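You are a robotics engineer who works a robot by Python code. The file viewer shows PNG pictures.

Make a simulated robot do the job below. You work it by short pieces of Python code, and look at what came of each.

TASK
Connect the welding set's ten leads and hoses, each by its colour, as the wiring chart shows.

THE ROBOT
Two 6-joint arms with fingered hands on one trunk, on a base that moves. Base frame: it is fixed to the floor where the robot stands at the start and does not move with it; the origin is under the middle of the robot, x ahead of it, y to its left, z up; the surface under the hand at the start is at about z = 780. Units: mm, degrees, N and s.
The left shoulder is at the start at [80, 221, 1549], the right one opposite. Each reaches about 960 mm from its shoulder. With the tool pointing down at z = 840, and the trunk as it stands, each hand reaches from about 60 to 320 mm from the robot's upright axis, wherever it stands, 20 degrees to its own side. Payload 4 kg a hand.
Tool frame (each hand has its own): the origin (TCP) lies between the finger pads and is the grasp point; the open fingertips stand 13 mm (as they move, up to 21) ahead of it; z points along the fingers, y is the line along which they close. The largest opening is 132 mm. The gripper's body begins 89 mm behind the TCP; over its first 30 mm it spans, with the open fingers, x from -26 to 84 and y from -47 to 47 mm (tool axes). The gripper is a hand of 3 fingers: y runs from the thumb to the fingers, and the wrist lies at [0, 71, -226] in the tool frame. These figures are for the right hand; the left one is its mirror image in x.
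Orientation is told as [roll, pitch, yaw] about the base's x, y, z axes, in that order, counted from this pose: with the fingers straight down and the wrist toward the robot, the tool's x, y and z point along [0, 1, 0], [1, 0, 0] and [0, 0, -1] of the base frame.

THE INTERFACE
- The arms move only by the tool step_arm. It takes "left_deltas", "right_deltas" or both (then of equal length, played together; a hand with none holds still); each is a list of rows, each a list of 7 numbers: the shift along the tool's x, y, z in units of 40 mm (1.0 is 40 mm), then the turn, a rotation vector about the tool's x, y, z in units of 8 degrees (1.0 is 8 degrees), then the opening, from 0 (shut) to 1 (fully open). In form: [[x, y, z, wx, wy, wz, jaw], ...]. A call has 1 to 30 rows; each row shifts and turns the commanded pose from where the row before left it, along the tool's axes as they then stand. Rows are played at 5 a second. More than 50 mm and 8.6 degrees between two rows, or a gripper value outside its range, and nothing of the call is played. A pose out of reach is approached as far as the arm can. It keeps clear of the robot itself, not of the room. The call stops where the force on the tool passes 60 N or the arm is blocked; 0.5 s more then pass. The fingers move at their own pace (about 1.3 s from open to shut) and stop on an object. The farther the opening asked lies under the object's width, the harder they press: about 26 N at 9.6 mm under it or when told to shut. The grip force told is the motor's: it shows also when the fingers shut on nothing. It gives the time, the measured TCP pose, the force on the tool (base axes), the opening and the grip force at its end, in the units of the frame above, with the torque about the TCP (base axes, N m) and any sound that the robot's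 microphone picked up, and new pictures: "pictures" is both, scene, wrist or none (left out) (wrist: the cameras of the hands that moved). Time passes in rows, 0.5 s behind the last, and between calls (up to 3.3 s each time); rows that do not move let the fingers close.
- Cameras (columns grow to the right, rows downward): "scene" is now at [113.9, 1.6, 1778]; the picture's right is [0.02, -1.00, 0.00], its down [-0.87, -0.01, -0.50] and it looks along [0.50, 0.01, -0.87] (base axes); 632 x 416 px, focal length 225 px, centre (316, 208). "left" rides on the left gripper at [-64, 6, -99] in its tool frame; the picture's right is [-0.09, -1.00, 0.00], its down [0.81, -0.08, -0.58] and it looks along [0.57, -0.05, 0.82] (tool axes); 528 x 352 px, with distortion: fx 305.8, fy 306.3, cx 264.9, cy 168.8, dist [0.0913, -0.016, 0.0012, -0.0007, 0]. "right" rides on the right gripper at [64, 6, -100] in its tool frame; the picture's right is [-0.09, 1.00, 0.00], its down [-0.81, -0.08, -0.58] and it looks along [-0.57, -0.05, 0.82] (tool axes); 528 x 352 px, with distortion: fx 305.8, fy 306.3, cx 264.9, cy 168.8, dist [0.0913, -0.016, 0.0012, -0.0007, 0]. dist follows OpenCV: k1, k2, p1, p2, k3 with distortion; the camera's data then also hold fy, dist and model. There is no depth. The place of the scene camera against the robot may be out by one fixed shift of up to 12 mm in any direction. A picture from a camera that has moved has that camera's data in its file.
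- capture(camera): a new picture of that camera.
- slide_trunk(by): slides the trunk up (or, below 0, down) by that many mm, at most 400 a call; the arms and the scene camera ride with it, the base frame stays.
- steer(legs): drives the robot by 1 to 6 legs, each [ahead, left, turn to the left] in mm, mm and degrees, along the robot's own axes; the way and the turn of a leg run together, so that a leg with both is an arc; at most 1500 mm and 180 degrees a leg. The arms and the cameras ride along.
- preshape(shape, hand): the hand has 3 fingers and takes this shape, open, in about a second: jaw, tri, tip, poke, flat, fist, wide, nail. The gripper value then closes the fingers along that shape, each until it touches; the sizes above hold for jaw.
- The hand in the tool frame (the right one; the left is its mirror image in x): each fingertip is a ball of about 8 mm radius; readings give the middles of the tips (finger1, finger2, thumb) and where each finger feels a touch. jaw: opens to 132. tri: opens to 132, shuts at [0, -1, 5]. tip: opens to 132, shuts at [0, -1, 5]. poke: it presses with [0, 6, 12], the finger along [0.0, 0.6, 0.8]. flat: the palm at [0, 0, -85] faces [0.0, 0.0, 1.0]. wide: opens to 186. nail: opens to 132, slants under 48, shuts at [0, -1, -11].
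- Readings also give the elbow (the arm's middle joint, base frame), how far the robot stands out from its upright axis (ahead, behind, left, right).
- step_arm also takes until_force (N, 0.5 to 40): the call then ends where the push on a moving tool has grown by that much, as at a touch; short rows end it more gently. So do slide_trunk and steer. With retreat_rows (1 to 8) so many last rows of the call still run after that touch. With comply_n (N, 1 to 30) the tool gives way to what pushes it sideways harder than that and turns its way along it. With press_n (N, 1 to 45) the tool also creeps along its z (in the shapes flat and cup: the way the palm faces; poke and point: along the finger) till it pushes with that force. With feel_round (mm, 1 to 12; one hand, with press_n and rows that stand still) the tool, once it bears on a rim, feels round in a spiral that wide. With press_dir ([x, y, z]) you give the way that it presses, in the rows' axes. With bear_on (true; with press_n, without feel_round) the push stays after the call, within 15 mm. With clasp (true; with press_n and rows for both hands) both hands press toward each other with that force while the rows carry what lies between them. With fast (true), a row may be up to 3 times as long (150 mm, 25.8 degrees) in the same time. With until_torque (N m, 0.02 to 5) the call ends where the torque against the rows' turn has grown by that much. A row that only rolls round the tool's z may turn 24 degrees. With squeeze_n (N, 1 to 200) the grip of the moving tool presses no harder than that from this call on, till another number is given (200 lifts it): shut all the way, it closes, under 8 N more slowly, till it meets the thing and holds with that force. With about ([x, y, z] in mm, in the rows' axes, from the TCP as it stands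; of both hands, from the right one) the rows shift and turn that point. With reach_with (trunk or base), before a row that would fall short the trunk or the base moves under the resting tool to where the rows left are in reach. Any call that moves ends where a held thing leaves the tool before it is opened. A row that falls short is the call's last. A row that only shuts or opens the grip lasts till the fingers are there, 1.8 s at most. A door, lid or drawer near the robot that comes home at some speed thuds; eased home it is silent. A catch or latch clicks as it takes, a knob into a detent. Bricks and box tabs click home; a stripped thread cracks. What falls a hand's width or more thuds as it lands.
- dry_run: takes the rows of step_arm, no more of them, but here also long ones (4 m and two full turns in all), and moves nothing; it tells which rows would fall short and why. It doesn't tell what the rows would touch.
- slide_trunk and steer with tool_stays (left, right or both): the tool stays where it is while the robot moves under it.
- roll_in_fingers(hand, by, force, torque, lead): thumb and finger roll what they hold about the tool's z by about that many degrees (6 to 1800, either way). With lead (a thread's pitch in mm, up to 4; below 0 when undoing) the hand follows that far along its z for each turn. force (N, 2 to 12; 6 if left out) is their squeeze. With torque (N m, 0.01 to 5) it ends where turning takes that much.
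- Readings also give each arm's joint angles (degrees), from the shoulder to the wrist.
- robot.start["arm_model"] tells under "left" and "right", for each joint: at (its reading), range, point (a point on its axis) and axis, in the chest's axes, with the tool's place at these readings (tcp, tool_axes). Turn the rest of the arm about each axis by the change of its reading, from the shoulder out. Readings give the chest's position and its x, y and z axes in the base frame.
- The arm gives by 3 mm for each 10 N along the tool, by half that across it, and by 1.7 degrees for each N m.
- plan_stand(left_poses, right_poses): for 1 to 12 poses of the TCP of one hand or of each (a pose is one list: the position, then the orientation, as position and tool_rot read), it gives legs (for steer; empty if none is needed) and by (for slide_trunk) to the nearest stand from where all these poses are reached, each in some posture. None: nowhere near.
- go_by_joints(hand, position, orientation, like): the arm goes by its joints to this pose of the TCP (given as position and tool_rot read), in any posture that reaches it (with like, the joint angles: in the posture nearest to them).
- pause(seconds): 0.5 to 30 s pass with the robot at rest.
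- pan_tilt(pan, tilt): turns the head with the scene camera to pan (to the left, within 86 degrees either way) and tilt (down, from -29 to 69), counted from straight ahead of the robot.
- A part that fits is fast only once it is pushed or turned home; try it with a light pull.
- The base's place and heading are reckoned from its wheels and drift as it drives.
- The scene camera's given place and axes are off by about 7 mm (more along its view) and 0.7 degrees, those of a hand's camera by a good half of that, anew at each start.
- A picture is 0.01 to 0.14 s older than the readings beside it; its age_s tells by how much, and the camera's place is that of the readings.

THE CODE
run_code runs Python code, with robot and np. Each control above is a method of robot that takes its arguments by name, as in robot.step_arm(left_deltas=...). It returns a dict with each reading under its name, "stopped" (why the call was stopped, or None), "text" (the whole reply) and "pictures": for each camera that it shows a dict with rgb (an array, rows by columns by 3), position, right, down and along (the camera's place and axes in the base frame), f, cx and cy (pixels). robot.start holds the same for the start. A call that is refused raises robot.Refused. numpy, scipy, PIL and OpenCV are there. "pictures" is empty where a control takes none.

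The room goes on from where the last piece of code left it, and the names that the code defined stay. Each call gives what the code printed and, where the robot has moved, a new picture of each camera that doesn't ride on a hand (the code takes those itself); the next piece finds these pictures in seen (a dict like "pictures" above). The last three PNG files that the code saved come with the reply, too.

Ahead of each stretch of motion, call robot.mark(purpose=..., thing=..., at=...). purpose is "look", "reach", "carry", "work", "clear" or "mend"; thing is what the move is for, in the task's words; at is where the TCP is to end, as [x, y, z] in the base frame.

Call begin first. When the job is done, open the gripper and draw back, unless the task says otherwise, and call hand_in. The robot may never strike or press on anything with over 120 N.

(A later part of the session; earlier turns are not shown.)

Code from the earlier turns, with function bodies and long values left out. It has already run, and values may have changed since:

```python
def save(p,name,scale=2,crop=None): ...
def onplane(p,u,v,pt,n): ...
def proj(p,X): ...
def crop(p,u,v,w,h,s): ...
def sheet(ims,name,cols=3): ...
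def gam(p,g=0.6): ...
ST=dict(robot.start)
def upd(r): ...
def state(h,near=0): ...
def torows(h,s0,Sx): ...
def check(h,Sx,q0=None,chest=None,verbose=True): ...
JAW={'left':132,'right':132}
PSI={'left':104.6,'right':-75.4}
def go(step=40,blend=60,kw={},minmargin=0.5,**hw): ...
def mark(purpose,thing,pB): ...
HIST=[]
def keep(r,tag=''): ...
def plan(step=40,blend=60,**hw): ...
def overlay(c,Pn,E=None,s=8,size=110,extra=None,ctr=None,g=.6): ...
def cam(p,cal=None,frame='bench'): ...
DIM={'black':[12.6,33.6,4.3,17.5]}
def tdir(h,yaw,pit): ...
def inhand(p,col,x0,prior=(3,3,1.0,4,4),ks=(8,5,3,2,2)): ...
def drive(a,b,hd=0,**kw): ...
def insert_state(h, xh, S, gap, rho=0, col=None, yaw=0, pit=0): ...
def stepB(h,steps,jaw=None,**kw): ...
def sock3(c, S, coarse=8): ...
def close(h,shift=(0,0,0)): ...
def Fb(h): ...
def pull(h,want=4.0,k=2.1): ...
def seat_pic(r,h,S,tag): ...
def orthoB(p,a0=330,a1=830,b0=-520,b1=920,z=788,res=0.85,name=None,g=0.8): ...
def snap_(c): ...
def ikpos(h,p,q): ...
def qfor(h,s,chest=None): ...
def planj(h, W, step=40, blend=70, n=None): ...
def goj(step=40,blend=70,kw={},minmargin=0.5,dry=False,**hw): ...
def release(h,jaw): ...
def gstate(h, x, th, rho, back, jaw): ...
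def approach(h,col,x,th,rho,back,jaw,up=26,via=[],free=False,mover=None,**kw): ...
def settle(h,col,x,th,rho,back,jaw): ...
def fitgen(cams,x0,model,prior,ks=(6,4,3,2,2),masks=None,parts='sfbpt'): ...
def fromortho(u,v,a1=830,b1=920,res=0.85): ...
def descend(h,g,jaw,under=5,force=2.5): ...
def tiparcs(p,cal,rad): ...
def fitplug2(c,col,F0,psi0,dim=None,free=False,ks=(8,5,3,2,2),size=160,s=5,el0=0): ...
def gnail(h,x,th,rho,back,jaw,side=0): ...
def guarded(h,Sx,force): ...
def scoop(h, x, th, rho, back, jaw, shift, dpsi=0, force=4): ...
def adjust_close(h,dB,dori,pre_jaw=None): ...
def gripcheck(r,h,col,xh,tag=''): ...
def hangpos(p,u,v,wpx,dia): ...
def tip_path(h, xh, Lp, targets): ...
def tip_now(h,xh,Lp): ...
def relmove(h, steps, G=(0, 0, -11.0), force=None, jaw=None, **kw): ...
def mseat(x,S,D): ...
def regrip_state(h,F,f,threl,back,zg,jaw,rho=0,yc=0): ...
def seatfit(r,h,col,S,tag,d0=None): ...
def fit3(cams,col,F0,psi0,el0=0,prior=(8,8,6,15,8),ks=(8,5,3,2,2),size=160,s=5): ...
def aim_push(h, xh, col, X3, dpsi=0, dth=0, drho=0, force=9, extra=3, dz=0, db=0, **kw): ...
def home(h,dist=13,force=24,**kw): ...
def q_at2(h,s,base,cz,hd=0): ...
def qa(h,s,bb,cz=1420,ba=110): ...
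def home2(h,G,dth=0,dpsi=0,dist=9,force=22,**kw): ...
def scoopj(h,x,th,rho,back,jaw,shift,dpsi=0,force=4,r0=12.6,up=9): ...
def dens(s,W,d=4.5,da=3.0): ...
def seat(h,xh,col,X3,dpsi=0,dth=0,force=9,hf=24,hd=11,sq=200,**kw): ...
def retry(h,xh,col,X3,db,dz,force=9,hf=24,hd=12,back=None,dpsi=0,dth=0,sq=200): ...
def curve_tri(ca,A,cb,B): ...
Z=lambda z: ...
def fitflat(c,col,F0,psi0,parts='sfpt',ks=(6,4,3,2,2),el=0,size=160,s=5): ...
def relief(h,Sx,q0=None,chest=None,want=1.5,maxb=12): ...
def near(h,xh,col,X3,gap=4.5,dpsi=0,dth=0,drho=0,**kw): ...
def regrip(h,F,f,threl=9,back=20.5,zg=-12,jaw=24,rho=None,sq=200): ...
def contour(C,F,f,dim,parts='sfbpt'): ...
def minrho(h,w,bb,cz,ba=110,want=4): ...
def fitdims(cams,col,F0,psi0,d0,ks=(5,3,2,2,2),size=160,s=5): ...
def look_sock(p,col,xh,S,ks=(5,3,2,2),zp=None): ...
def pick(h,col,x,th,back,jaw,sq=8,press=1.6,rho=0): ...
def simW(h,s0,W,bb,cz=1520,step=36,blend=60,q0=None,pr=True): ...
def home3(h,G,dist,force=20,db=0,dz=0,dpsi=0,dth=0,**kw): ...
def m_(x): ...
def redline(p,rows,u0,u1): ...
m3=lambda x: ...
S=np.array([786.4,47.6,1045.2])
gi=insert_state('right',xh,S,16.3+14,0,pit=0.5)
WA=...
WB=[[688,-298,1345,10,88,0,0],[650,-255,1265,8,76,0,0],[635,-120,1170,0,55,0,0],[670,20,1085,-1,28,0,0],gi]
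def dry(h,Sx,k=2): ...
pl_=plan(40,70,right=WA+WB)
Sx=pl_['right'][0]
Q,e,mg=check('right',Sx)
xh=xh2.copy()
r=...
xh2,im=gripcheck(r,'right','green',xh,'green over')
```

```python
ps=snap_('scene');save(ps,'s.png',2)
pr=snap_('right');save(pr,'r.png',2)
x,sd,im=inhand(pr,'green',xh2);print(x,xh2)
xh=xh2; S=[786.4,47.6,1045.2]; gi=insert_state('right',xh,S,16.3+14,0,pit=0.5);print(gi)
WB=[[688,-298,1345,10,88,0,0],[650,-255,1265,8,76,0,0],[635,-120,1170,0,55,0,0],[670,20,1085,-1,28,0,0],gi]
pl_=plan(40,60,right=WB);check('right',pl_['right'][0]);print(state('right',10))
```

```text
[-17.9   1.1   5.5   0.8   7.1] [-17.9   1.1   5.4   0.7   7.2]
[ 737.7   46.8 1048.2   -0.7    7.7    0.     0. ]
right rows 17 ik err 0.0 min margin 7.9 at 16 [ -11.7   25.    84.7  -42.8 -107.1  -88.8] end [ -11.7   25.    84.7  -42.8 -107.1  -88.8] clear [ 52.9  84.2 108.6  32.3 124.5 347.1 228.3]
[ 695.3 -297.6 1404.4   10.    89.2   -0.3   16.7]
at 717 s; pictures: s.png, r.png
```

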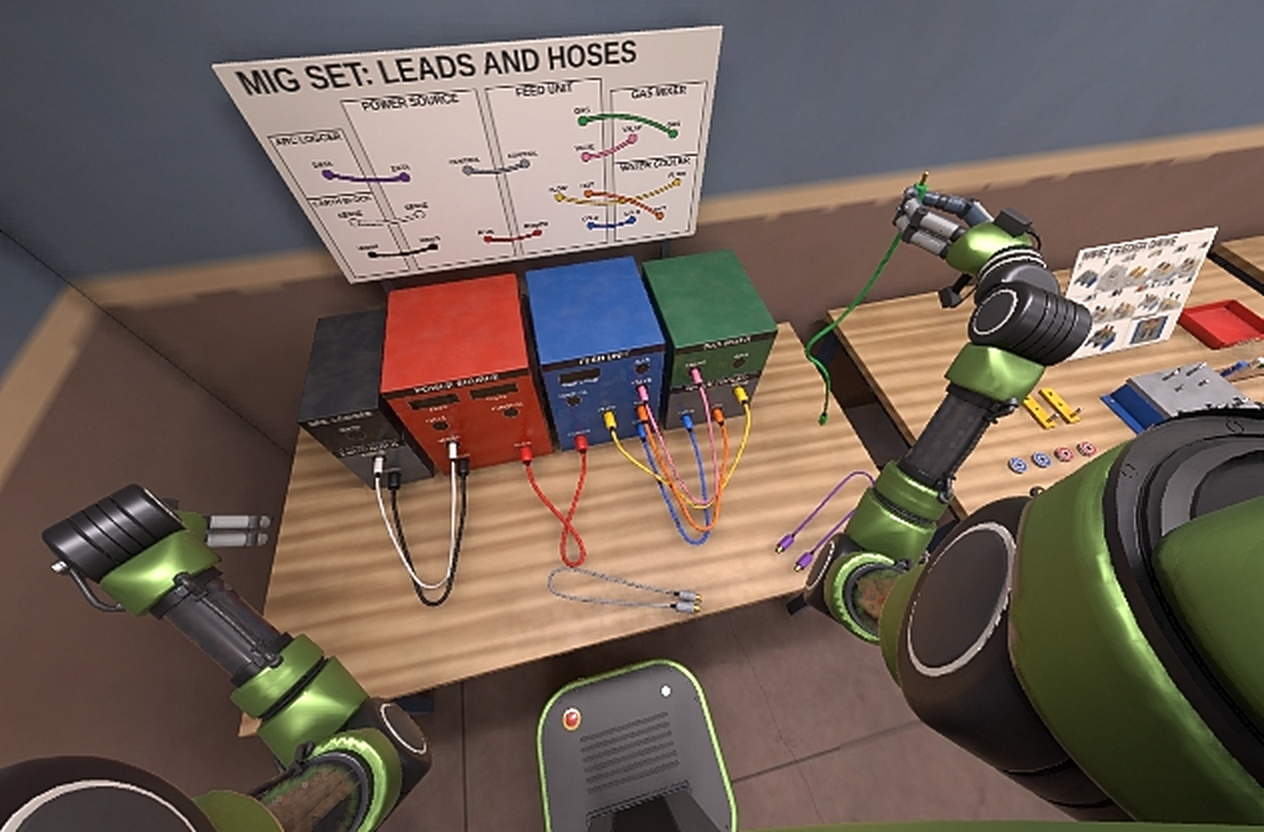

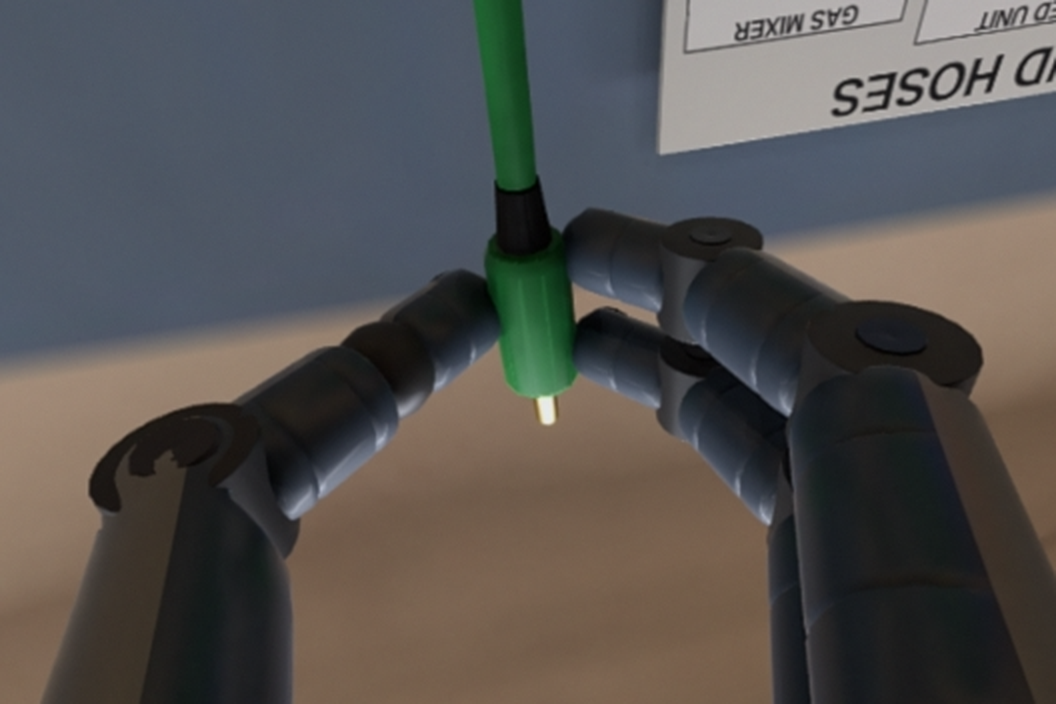

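```python
mark('carry','green gas hose plug to the feed unit GAS socket',gi)
r=go(right=WB,kw=dict(pictures='both',squeeze_n=13))
V=keep(r,'green pre')
xh,X3,tip,f=look_sock(V['right'],'green',xh2,S)
save(V['right'],'r.png',2)
print(Fb('right'))
```

```text
right rows 17 ik err 0.0 min margin 7.9 at 16 [ -11.7   25.    84.7  -42.8 -107.1  -88.8] end [ -11.7   25.    84.7  -42.8 -107.1  -88.8] clear [ 52.9  84.2 108.6  32.3 124.5 347.1 228.3]
stopped: None t 722.3
right state [ 734.    47.2 1049.1   -0.5    7.6    0.2   16.2] F [-0.3 -1.   0. ] M [0.05, -0.07, 0.02] grip 13.1 q [ -11.7   23.8   87.2  -42.8 -107.9  -89.8]
inhand [-18.8   0.7   5.6   1.1   2.4] | socket [ 786.4   48.5 1047. ] by size [ 787.9   48.5 1046. ] good 0.96 | tip [ 768.6   48.3 1047.2] dir [0.5 5.1] | miss [17.8  0.3 -0.2] [19.3  0.2 -1.3]
[-0.3 -1.   0. ]
at 722 s; pictures: scene, z.png, r.png
```

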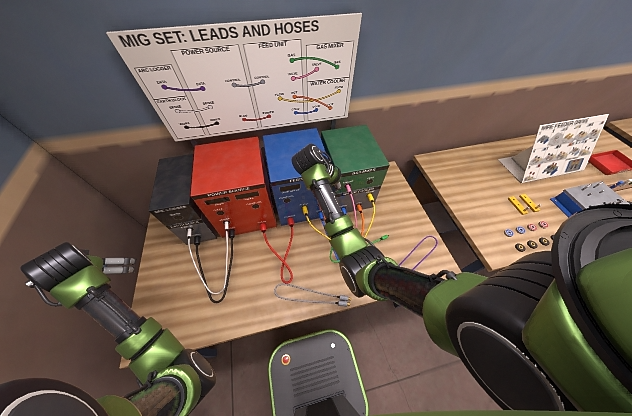

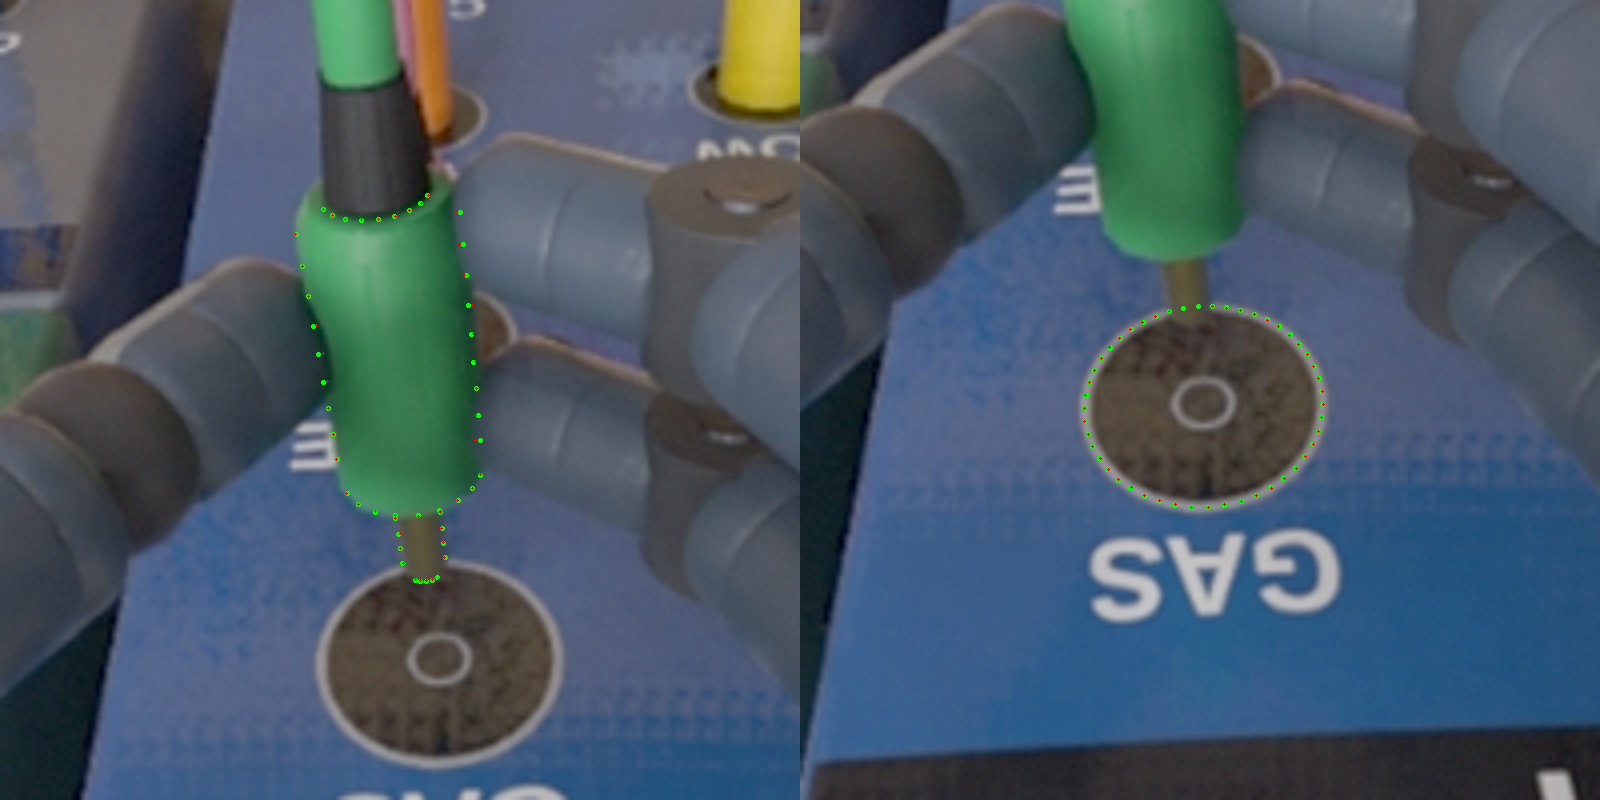

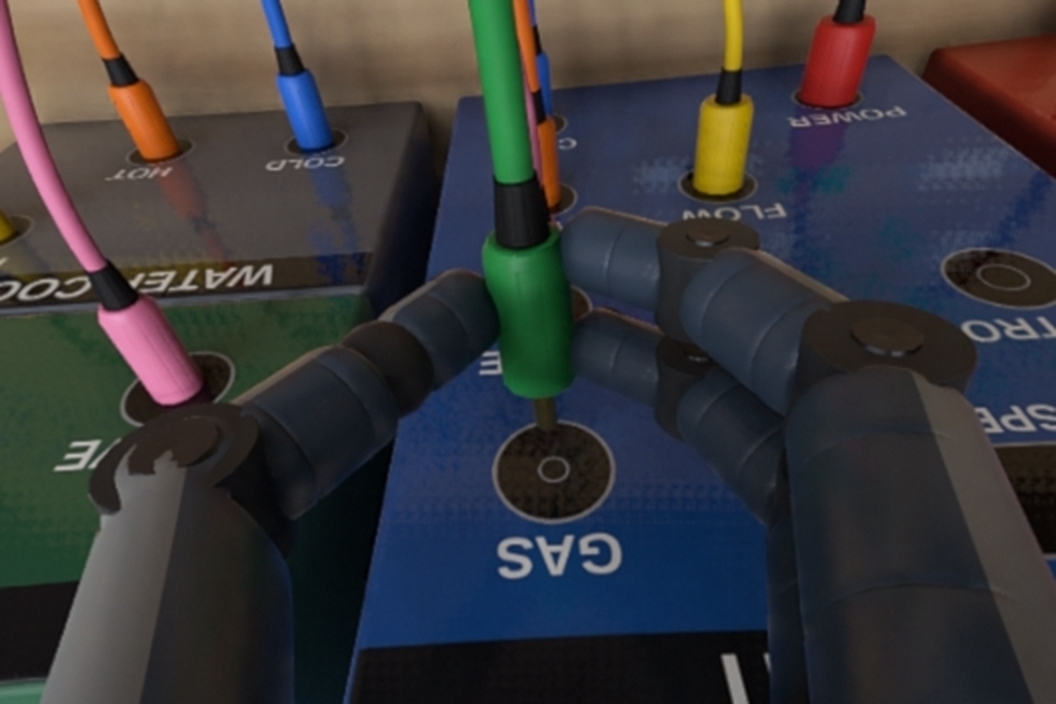

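```python
s=state('right',0);s[4]-=4;s[0]+=14
check('right',[s])
mark('work','green plug into the feed unit GAS socket',[766,47,1048])
xh,X3,tip,f=near('right',xh,'green',[786.8,48.5,1046.5],gap=4.0,dth=-3.8,dpsi=-0.4)
p=HIST[-1];c=cam(p);uv=proj(c,np.array([X3]))[0];print(uv)
crop(gam(c,.55),uv[0],uv[1]-6,60,60,16).save('c.png')
```

```text
right rows 1 ik err 0.0 min margin 6.9 at 0 [ -10.9   29.2   78.6  -42.  -108.1  -90.8] end [ -10.9   29.2   78.6  -42.  -108.1  -90.8] clear [ 40.4  74.4  93.6  22.  116.8 327.9 210.6]
stopped: None t 723.4
right state [ 746.9   47.8 1050.3   -0.8    3.8    0.4   16.2] F [-0.1 -1.2 -0.2] M [0.01, -0.03, 0.02] grip 13.1 q [ -11.1   28.2   80.8  -42.2 -109.2  -90.9]
   touch [[10.9, 7.6, 3.5], [-11.7, 8.8, 3.9], [-0.1, -8.0, 3.0]] tips [[12.0, 14.4, 4.0], [-12.4, 13.7, 3.7], [-0.5, -14.4, 3.2]] front 773.0
inhand [-18.1   0.7   4.9   1.    2.9] | socket [ 786.8   48.5 1045.7] by size [ 787.7   48.5 1044.9] good 0.92 | tip [ 780.8   48.3 1046.9] dir [0.1 0.8] | miss [ 6.   0.3 -1.2] [ 6.9  0.2 -2. ]
[274.3 218.1]
at 723 s; pictures: scene, z.png, c.png
```

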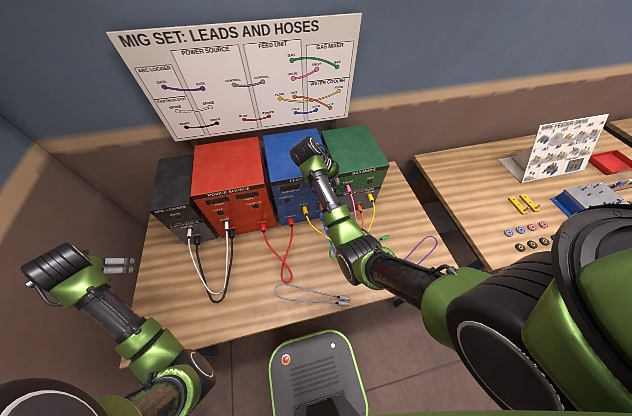

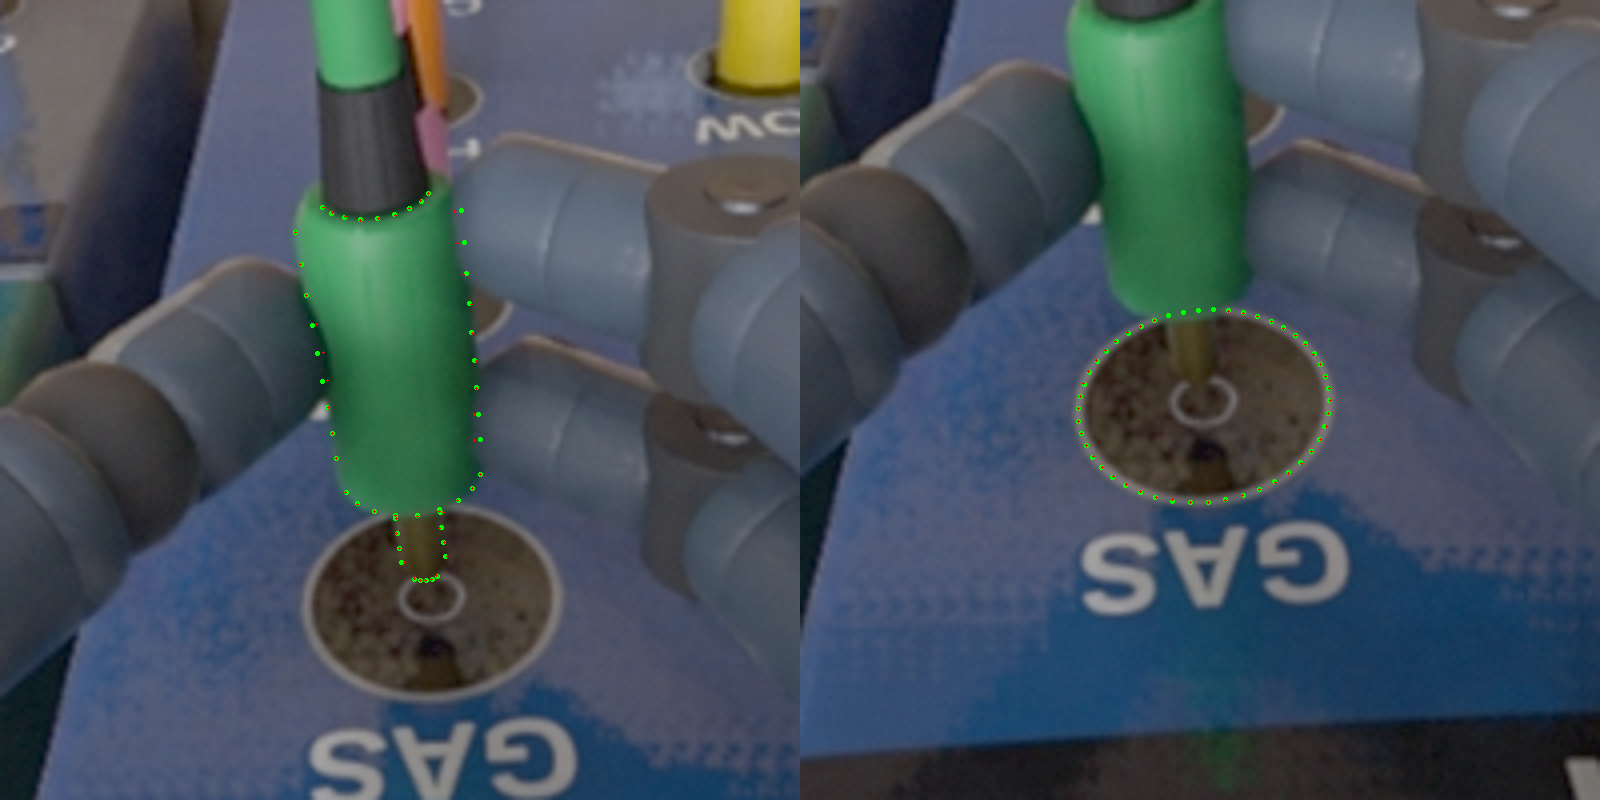

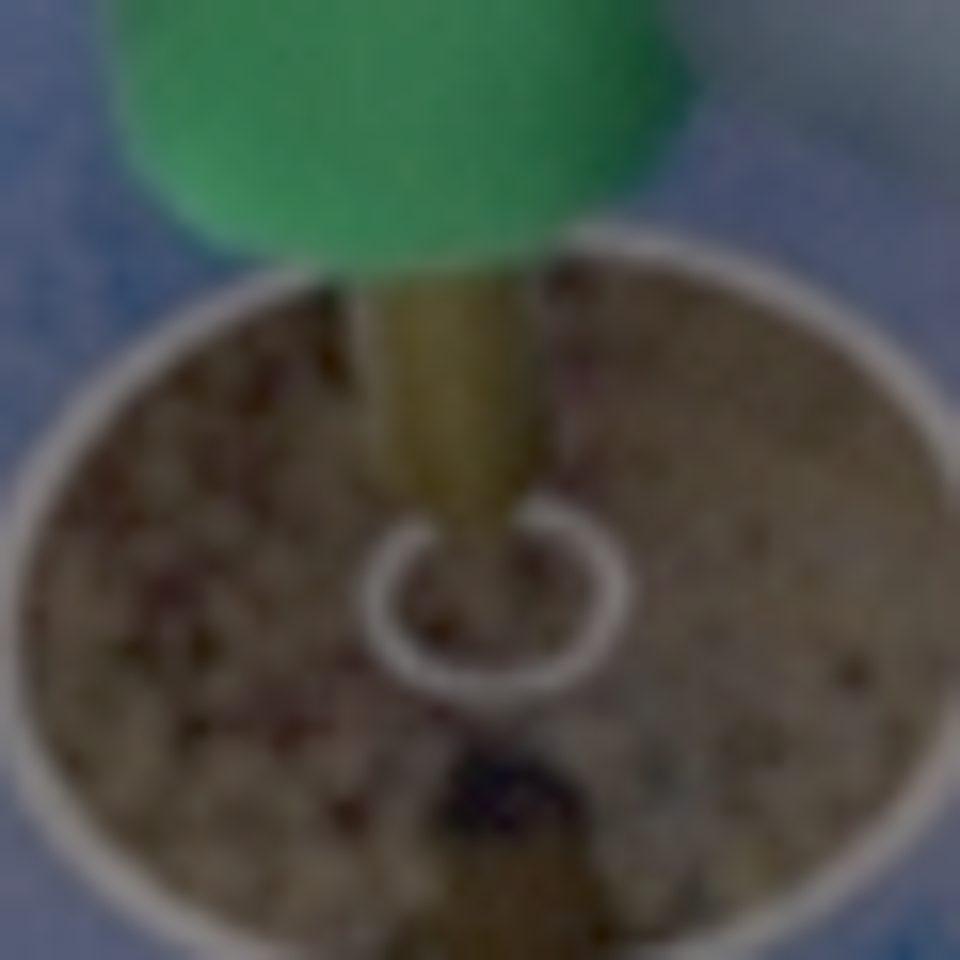

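```python
G=np.array(xh[:3])+tdir('right',xh[3],xh[4])*16.3
r=relmove('right',[[1.5,0.1,-1.8,0,0,0],[1.5,0,0,0,0,0]]+[[1.8,0,0,0,0,0]]*10,G,6)
V=keep(r,'green push');p=V['right'];c=cam(p);uv=proj(c,np.array([X3]))[0]
x,sd,im=inhand(p,'green',xh);print(x)
sheet([crop(gam(c,.55),uv[0],uv[1]-16,100,100,8),im],'c.png',2);print(r['text'][:300])
```

```text
stopped: stopped in row 11 (right hand): the force on the tool changed by as much as was asked; the commanded pose now lies on the row's line, as far along as the tool got t 726.0
   stopped in row 11 (right hand): the force on the tool changed by as much as was asked; the commanded pose now lies on the row's line, as far along as the tool got
right state [ 761.1   47.5 1048.7   -0.7    3.8    0.4   16.1] F [-4.2  1.1 -0.8] M [0.04, -0.06, 0.05] grip 13.1 q [ -10.7   30.4   76.9  -41.7 -107.7  -90. ]
   touch [[11.2, 7.8, 4.6], [-12.4, 9.0, 3.8], [0.3, -7.9, 2.5]] tips [[12.0, 14.4, 4.0], [-12.4, 13.7, 3.7], [-0.5, -14.4, 3.2]] front 786.0
[-17.9   0.9   4.4   1.4   1.3]
time: 726.0
left_position: [758.1, 554.3, 1087.8]
left_tool_rot: [20.2, 0.1, -116.4]
left_ft_force: [-0.4, -0.1, 0.8]
left_moment: [-0.03, 0.0, 0.01]
left_gripper_width: 59.4
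left_finger_force: 0.1
left_shape: nail
left_fingertips: [[-12.0, 37.6, -3.4], [12.1, 38.1, -3.3], [-0.2, -38.6, -4.2]]
left_
at 726 s; pictures: scene, c.png
```

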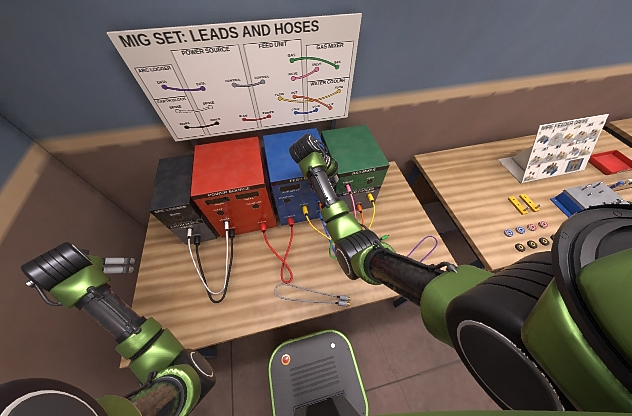

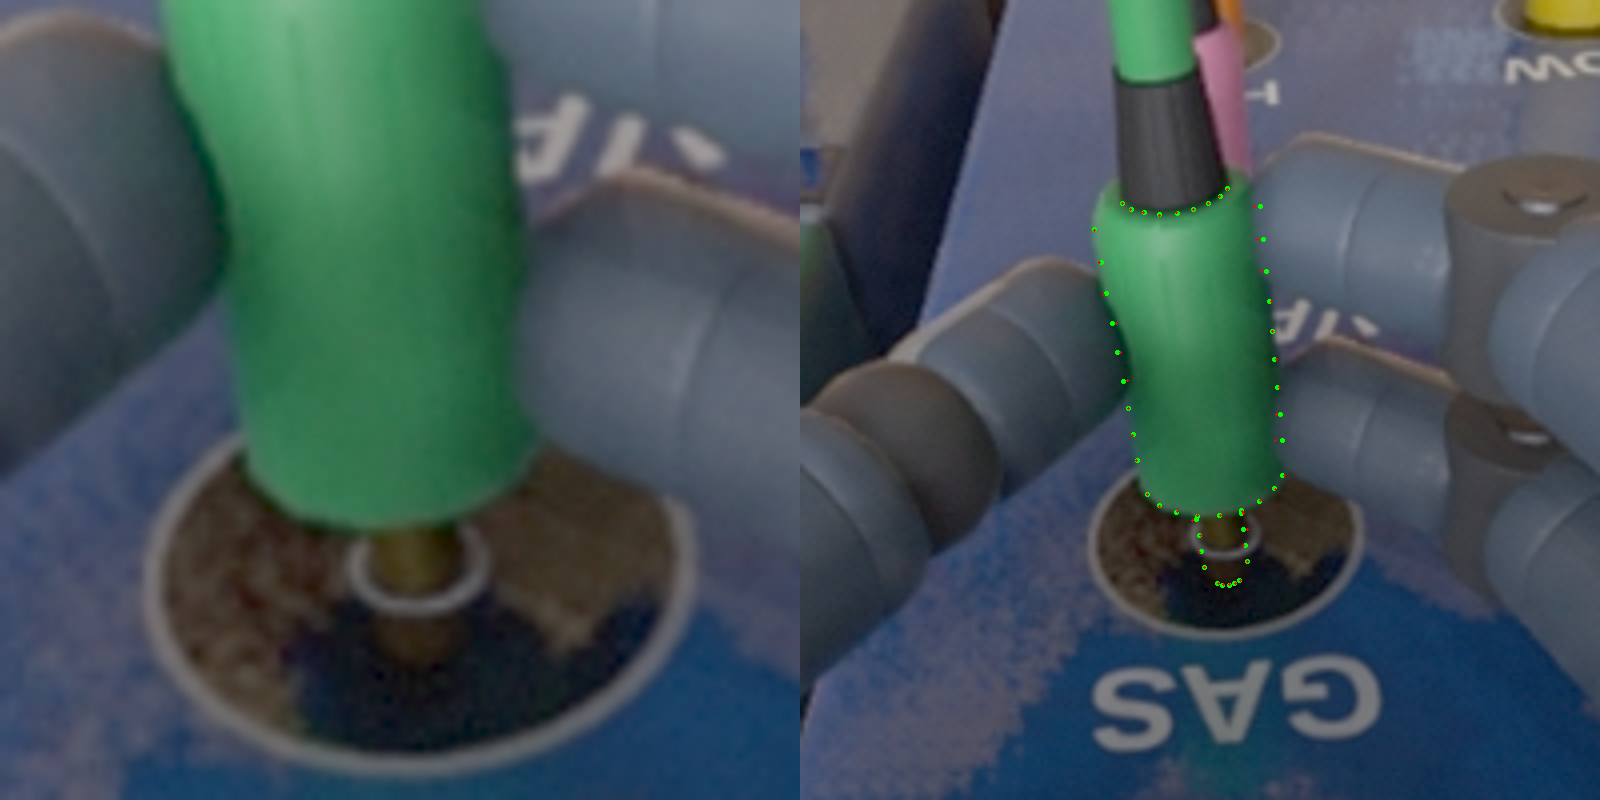

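```python
X3b,gd,X,rr,ob=sock3(c,X3);print(X3b,X,gd)
D=DIM['green']
xs,sd,obs=fitgen([c],[8,0,1,0,0],lambda x:mseat(x,X3b,D),[5,4,4,.3,.3],(5,3,2,2),parts='sfb')
print(xs,sd)
overlay(c,contour(c['position'],*mseat(xs,X3b,D),'sfb')[0],obs[0][0],s=5,size=170).save('c.png')
```

```text
[ 788.1   49.  1045.9] [ 787.7   49.  1046.3] 0.6666666666666666
[ 7.2  1.1  3.3 -0.1  0. ] [0.5 0.3 0.9 0.2 0.3]
at 726 s; pictures: c.png
```

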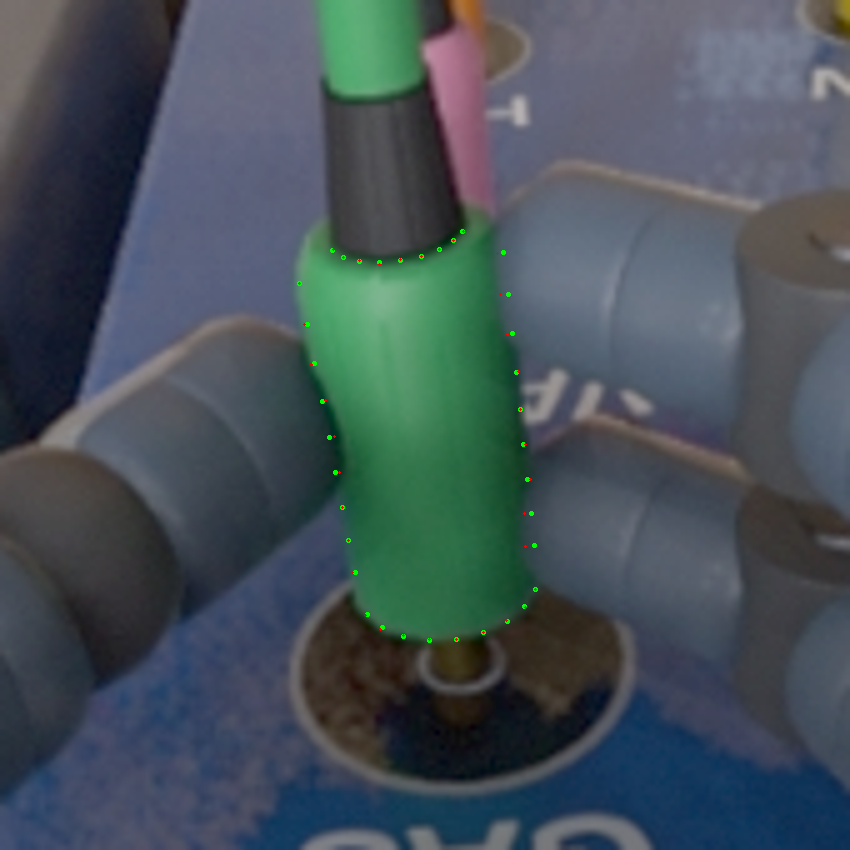

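```python
G=np.array(x[:3])
r,ok=home3('right',G,9+7,force=20,dz=1.5,db=0.4,squeeze_n=200)
V=keep(r,'green home');p=V['right'];c=cam(p)
X3b,gd,X,rr,ob=sock3(c,X3b);print(X3b,X,gd)
xs,sd,obs=fitgen([c],[14,0,1,0,0],lambda x:mseat(x,X3b,D),[5,4,4,.3,.3],(5,3,2,2),parts='sfb')
print(xs,sd)
overlay(c,contour(c['position'],*mseat(xs,X3b,D),'sfb')[0],obs[0][0],s=5,size=170).save('c.png')
```

```text
stopped: None t 728.4
   heard: snap
right state [ 769.5   48.6 1050.5   -0.7    3.     0.1   16. ] F [-17.1   0.9  -0.1] M [-0.01, -0.0, 0.13] grip 25.6 q [ -10.6   32.8   72.6  -41.6 -106.8  -89.4]
   touch [[10.7, 7.8, 3.4], [-12.4, 10.0, 4.0], [-0.1, -7.8, 3.0]] tips [[12.0, 14.4, 4.0], [-12.4, 13.7, 3.7], [-0.5, -12.6, 2.4]] front 797.9
   snapped True
[ 786.7   50.  1046.1] [ 788.1   49.9 1044.5] 0.5
[16.7  0.2  1.6 -0.3  0. ] [0.4 0.3 0.7 0.1 0.3]
at 728 s; pictures: scene, c.png
```

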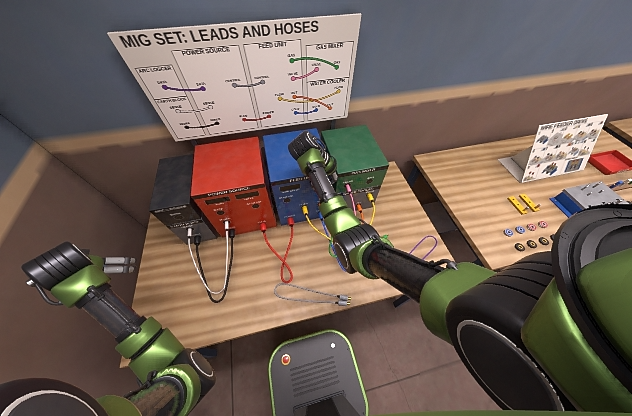

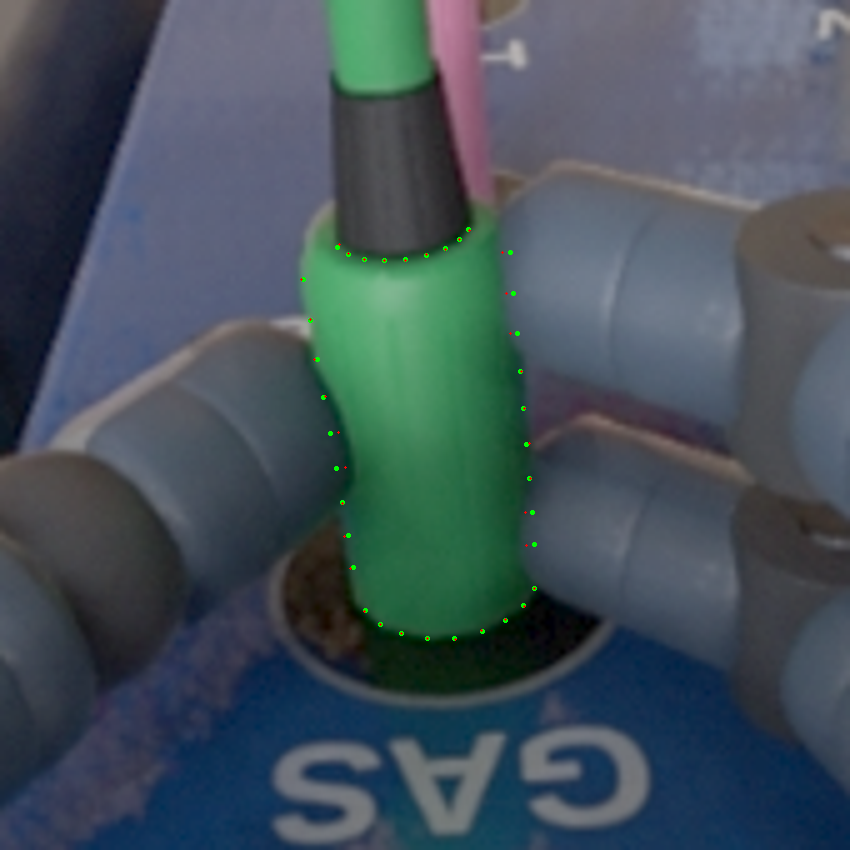

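```python
mark('work','light pull on the green plug',state('right'))
r=pull('right',4.5,2.0);V=keep(r,'green pull');p=V['right'];c=cam(p)
X3b,gd,X,rr,ob=sock3(c,X3b)
xs,sd,obs=fitgen([c],[16,0,1,0,0],lambda x:mseat(x,X3b,D),[5,4,4,.3,.3],(5,3,2,2),parts='sfb');print(xs)
ps=snap_('scene');orthoB(ps,name='o.png',b0=-520,b1=400,res=0.7)
```

```text
stopped: None t 729.9
right state [ 768.1   47.5 1048.6   -0.7    3.8    0.2   16. ] F [ 5.7  0.8 -1.2] M [-0.02, -0.05, -0.02] grip 26.2 q [ -10.7   31.4   75.3  -41.8 -107.1  -89.6]
   touch [[10.6, 9.3, 3.6], [-12.0, 9.5, 3.9], [0.0, -8.6, 3.0]]
   pull 5.7 N; moved -1.3
[17.   0.2  1.8 -0.3 -0. ]
at 730 s; pictures: scene, o.png
```

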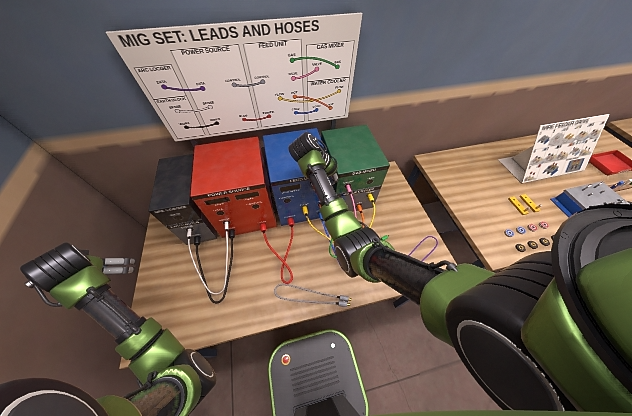

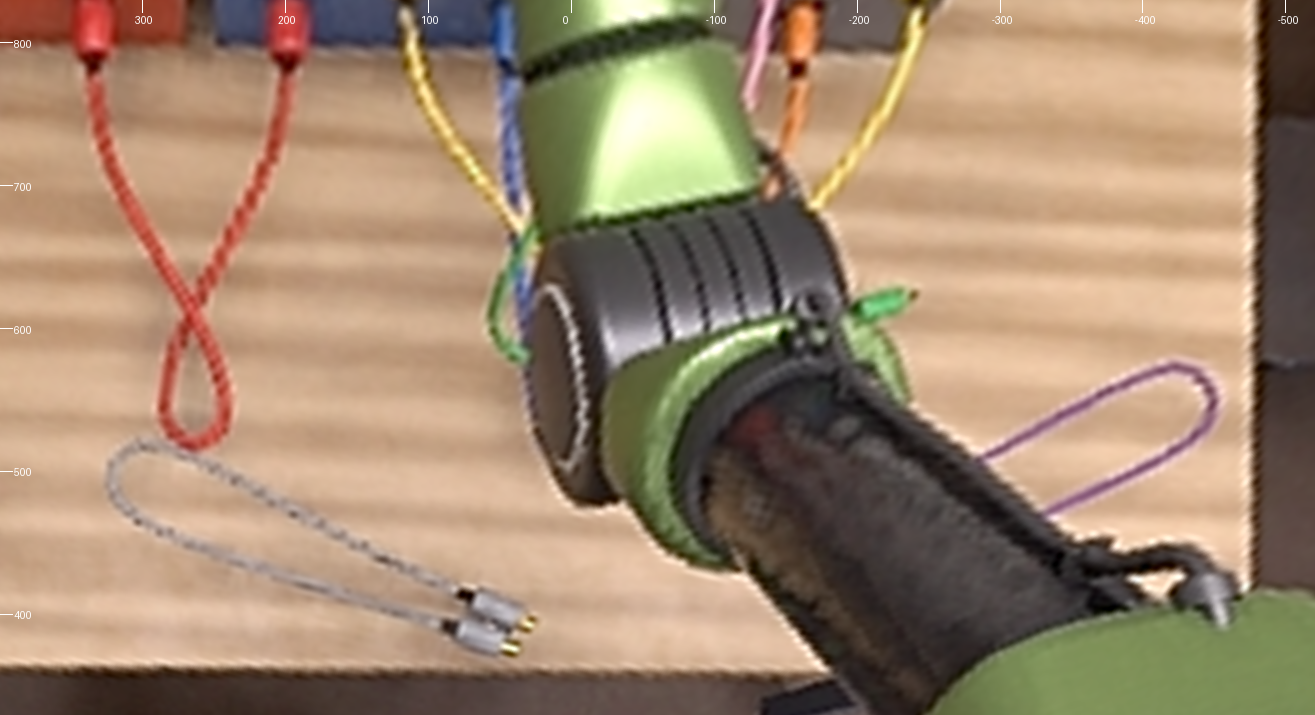

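```python
for bb in (230,190,160,120,80):
    for cz in (1480,1513,1534):
        print(bb,cz,qa('right',[617,-212,790,-77,9,0,0],bb,cz),qa('right',[617,-212,860,-70,9,0,0],bb,cz),qa('right',[765,-165,1000,0,9,0,0],bb,cz))
print(ST['chest position'])
```

```text
230 1480 ([19, 28, 41, -27, -101, -26], 14) ([19, 21, 65, -32, -112, -41], 3) ([11, 28, 77, -38, -88, -102], 27)
230 1513 ([19, 39, 15, -27, -87, -20], 0) ([19, 23, 57, -31, -106, -37], 9) ([11, 28, 73, -38, -84, -99], 31)
230 1534 None ([19, 24, 50, -31, -102, -35], 13) ([11, 27, 69, -38, -82, -97], 33)
190 1480 ([15, 25, 46, -25, -104, -24], 11) ([14, 19, 68, -31, -115, -37], 0) ([7, 27, 79, -39, -91, -100], 24)
190 1513 ([15, 31, 30, -24, -95, -19], 15) ([14, 20, 60, -29, -110, -34], 5) ([7, 26, 74, -39, -87, -96], 28)
190 1534 None ([14, 22, 54, -29, -106, -32], 9) ([7, 26, 71, -39, -85, -94], 30)
160 1480 ([12, 23, 49, -23, -106, -21], 9) ([11, 18, 69, -29, -117, -34], -2) ([4, 27, 79, -39, -93, -97], 22)
160 1513 ([12, 28, 34, -22, -98, -17], 17) ([11, 19, 62, -28, -112, -31], 3) ([4, 26, 75, -39, -89, -94], 26)
160 1534 None ([11, 20, 56, -27, -108, -29], 7) ([4, 26, 72, -39, -87, -92], 28)
120 1480 ([7, 22, 51, -21, -109, -17], 6) ([6, 17, 71, -27, -120, -30], -5) ([-1, 27, 80, -40, -96, -94], 19)
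120 1513 ([7, 26, 38, -20, -100, -14], 15) ([6, 18, 64, -26, -114, -27], 1) ([-1, 26, 75, -40, -92, -91], 23)
120 1534 ([7, 32, 23, -20, -92, -11], 8) ([6, 19, 58, -25, -110, -25], 5) ([-1, 26, 72, -40, -90, -89], 25)
80 1480 ([2, 21, 52, -18, -111, -13], 4) ([2, 16, 72, -24, -122, -25], -7) ([-5, 27, 79, -41, -99, -91], 16)
80 1513 ([2, 25, 39, -17, -102, -10], 13) ([2, 17, 64, -23, -116, -22], -1) ([-5, 26, 75, -41, -95, -88], 20)
80 1534 ([2, 31, 26, -17, -94, -8], 11) ([2, 19, 59, -22, -112, -20], 3) ([-5, 26, 72, -41, -92, -85], 23)
[174.2, 194.9, 1514.0]
at 730 s; pictures: none, as the robot has not moved
```

```python
mark('clear','green plug in the feed unit',[640,-110,1100])
r=stepB('right',[[1.5,0,0]],jaw=26,pictures='none')
s=state('right',0)
W=[[s[0]-8,s[1],s[2]+32,0,8,0,26],[700,15,1105,-10,18,0,30],[630,-110,1090,-40,22,0,30]]
r=go(right=W,blend=30,kw=dict(pictures='none'))
mark('reach','free green plug',[617,-212,790])
r=drive(109,165)
ps=keep(r,'after drive')['scene'];orthoB(ps,name='o.png',b0=-520,b1=400,res=0.7)
```

```text
stopped: None t 730.8
right state [ 766.1   48.2 1049.8   -0.8    3.7    0.2   23.4] F [-0.2 -0.1  0.9] M [0.0, -0.01, -0.01] grip 0.1 q [ -10.8   31.5   75.2  -41.8 -107.3  -89.6]
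   touch None
relief right (-5, 8) -6.0
right rows 9 ik err 0.0 min margin -6.1 at 8 [   1.8   10.8  110.4  -52.8 -121.1  -72.5] end [   1.8   10.8  110.4  -52.8 -121.1  -72.5] clear [ 43.6  80.   87.1   6.3 122.9 326.9 212.2]
Traceback (most recent call last):
  File "code282", line 5, in <module>
    r=go(right=W,blend=30,kw=dict(pictures='none'))
  File "code9", line 102, in go
    assert e<2 and mg>minmargin,'infeasible'
           ^^^^^^^^^^^^^^^^^^^^
AssertionError: infeasible
at 731 s; pictures: scene
```

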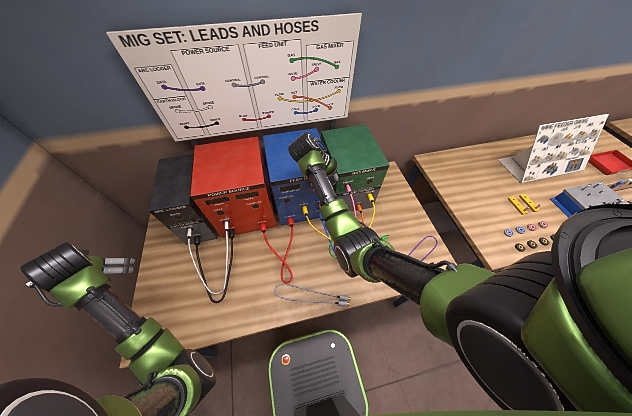

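```python
W=[[s[0]-8,s[1],s[2]+32,0,8,0,26],[700,15,1100,-2,18,0,30],[625,-110,1075,-12,22,0,30]]
r=go(right=W,blend=30,kw=dict(pictures='none'))
mark('reach','free green plug',[617,-212,790])
r=drive(109,165)
ps=keep(r,'after drive')['scene'];orthoB(ps,name='o.png',b0=-520,b1=400,res=0.7)
```

```text
right rows 9 ik err 0.0 min margin 6.5 at 2 [ -10.5   21.1   97.8  -44.6 -108.5  -92. ] end [   5.4    2.4  118.2  -43.1 -100.5  -91.3] clear [ 40.1  77.6  83.6   6.  122.  319.3 205.7]
stopped: None t 733.1
right state [ 626.3 -109.5 1073.4  -12.1   21.8    0.3   31.7] F [-0.1 -0.3  0.4] M [0.04, -0.02, 0.0] grip 0.0 q [   5.5    2.2  118.9  -42.9 -100.9  -91.4]
stopped: None t 735.0
base [112.6 168.6   0. ]
left state [ 594.3  663.4 1086.9  -11.7   20.2   -0.1   59.4] F [-0.  -0.3  0.3] M [-0.04, 0.02, 0.01] grip 0.2 q [  35.3    5.1  118.2  -14.3  -81.2 -133. ]
right state [ 626.8 -171.9 1074.8  -12.1   21.7   -0.2   31.7] F [-0.4 -0.  -0.1] M [-0.03, 0.01, -0.03] grip 0.1 q [   5.4    2.1  118.8  -43.3 -100.8  -91.5]
at 735 s; pictures: scene, o.png
```

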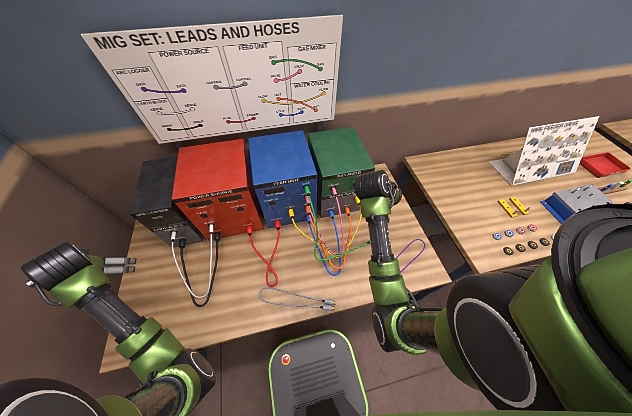

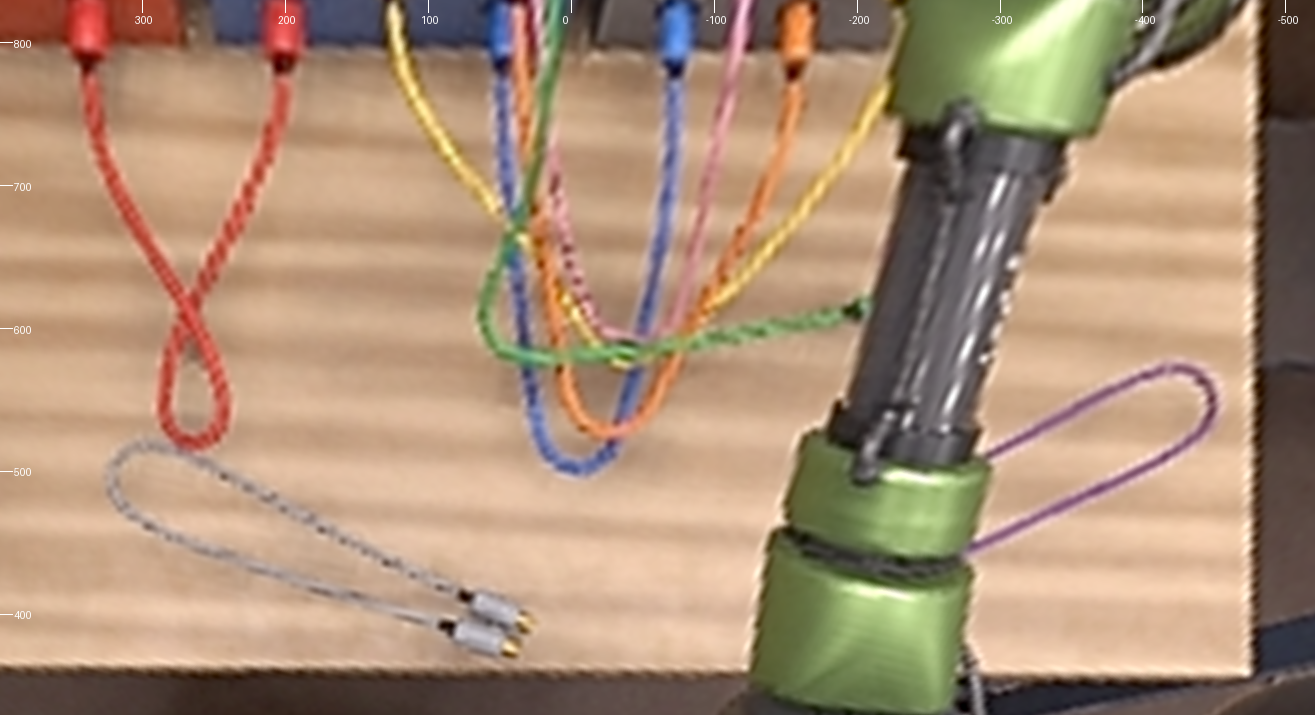

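```python
r=upd(robot.preshape(shape='nail',hand='right'));JAW['right']=ST['right_gripper_width'];print(JAW)
pr=snap_('right');save(pr,'r.png',2)
c=cam(pr);print(proj(c,np.array([[617,-235,788.]])))
```

```text
{'left': np.float64(60.0), 'right': 131.9}
[[ 184.7 -100.2]]
at 736 s; pictures: scene, r.png
```

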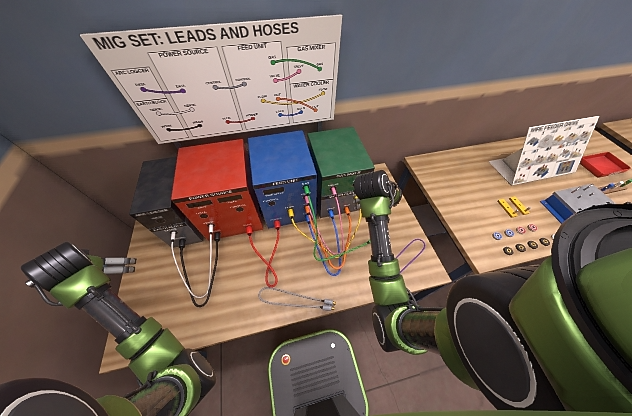

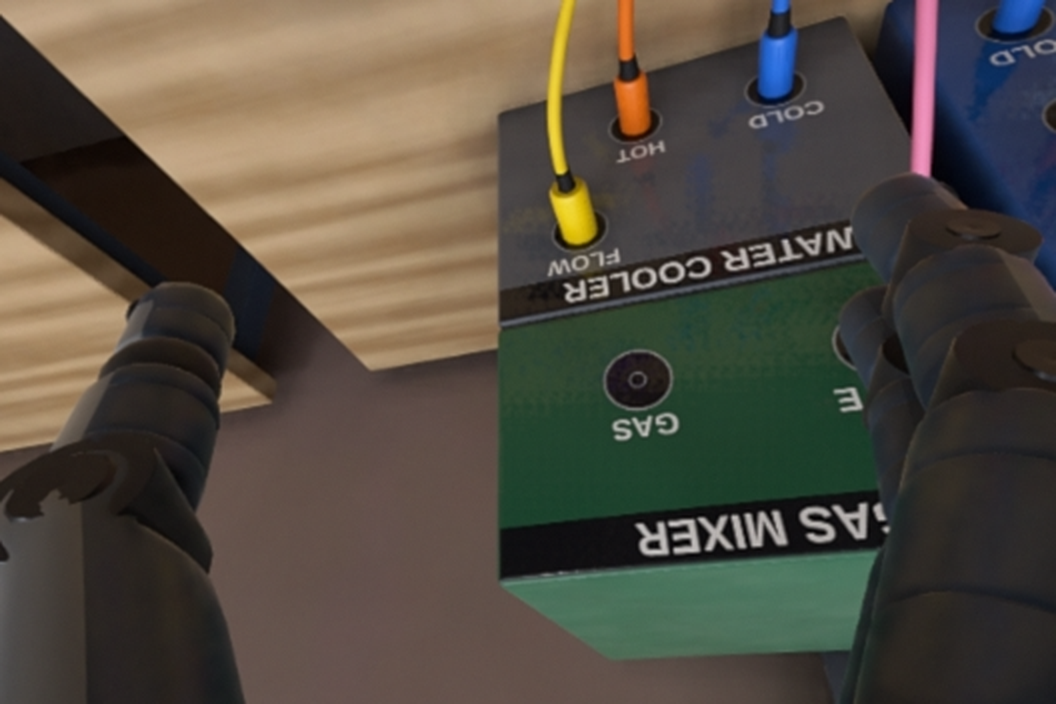

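```python
X0=onplane(c,319,190,[784,0,0],[1,0,0]);print(X0)
X3g,gd,X,rr,ob=sock3(c,X0);print(X3g,X,rr,gd)
SG=X.copy()
W=[[615,-200,1000,-25,16,0,60],[600,-212,900,-60,12,0,36],[606,-214,840,-77,9,0,27]]
pl_=plan(40,60,right=W);check('right',pl_['right'][0])
```

```text
[ 784.  -167.1 1007.4]
[ 785.8 -167.8 1005.4] [ 784.  -167.6 1006.4] 15.48959128163647 1.0
right rows 12 ik err 0.0 min margin 1.8 at 8 [  11.    13.3   74.4  -33.4 -113.2  -39.3] end [  13.1   19.8   57.4  -24.5 -110.3  -24.4] clear [153.2 120.6 171.1 144.3  68.  377.9 237.9]
at 736 s; pictures: none, as the robot has not moved
```

```python
SG=np.array([785,-167.7,1005.9])
W[-1]=[608,-218,828,-77,9,0,27]
r=go(right=W,kw=dict(pictures='both'))
V=keep(r,'above green2');p=V['right'];c=cam(p);save(p,'r.png',2)
x,im=fitplug2(c,'green',[614,-238],-77,ks=(14,8,5,3,2,2));print(x);im.save('z.png')
```

```text
right rows 12 ik err 0.0 min margin 2.3 at 7 [  10.1   11.    80.7  -37.  -112.7  -46.5] end [  13.5   21.4   53.   -24.3 -107.5  -23.5] clear [151.2 118.6 169.1 144.3  66.  370.4 232.3]
stopped: None t 738.9
right state [ 609.1 -218.8  827.4  -76.7    9.1    0.1   28. ] F [-0.2  0.5 -0.5] M [0.01, 0.0, -0.03] grip 0.1 q [  13.6   20.1   55.1  -24.6 -107.8  -24. ]
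[ 613.6 -231.1  787.8  -72.3  -12.7]
at 739 s; pictures: scene, r.png, z.png
```

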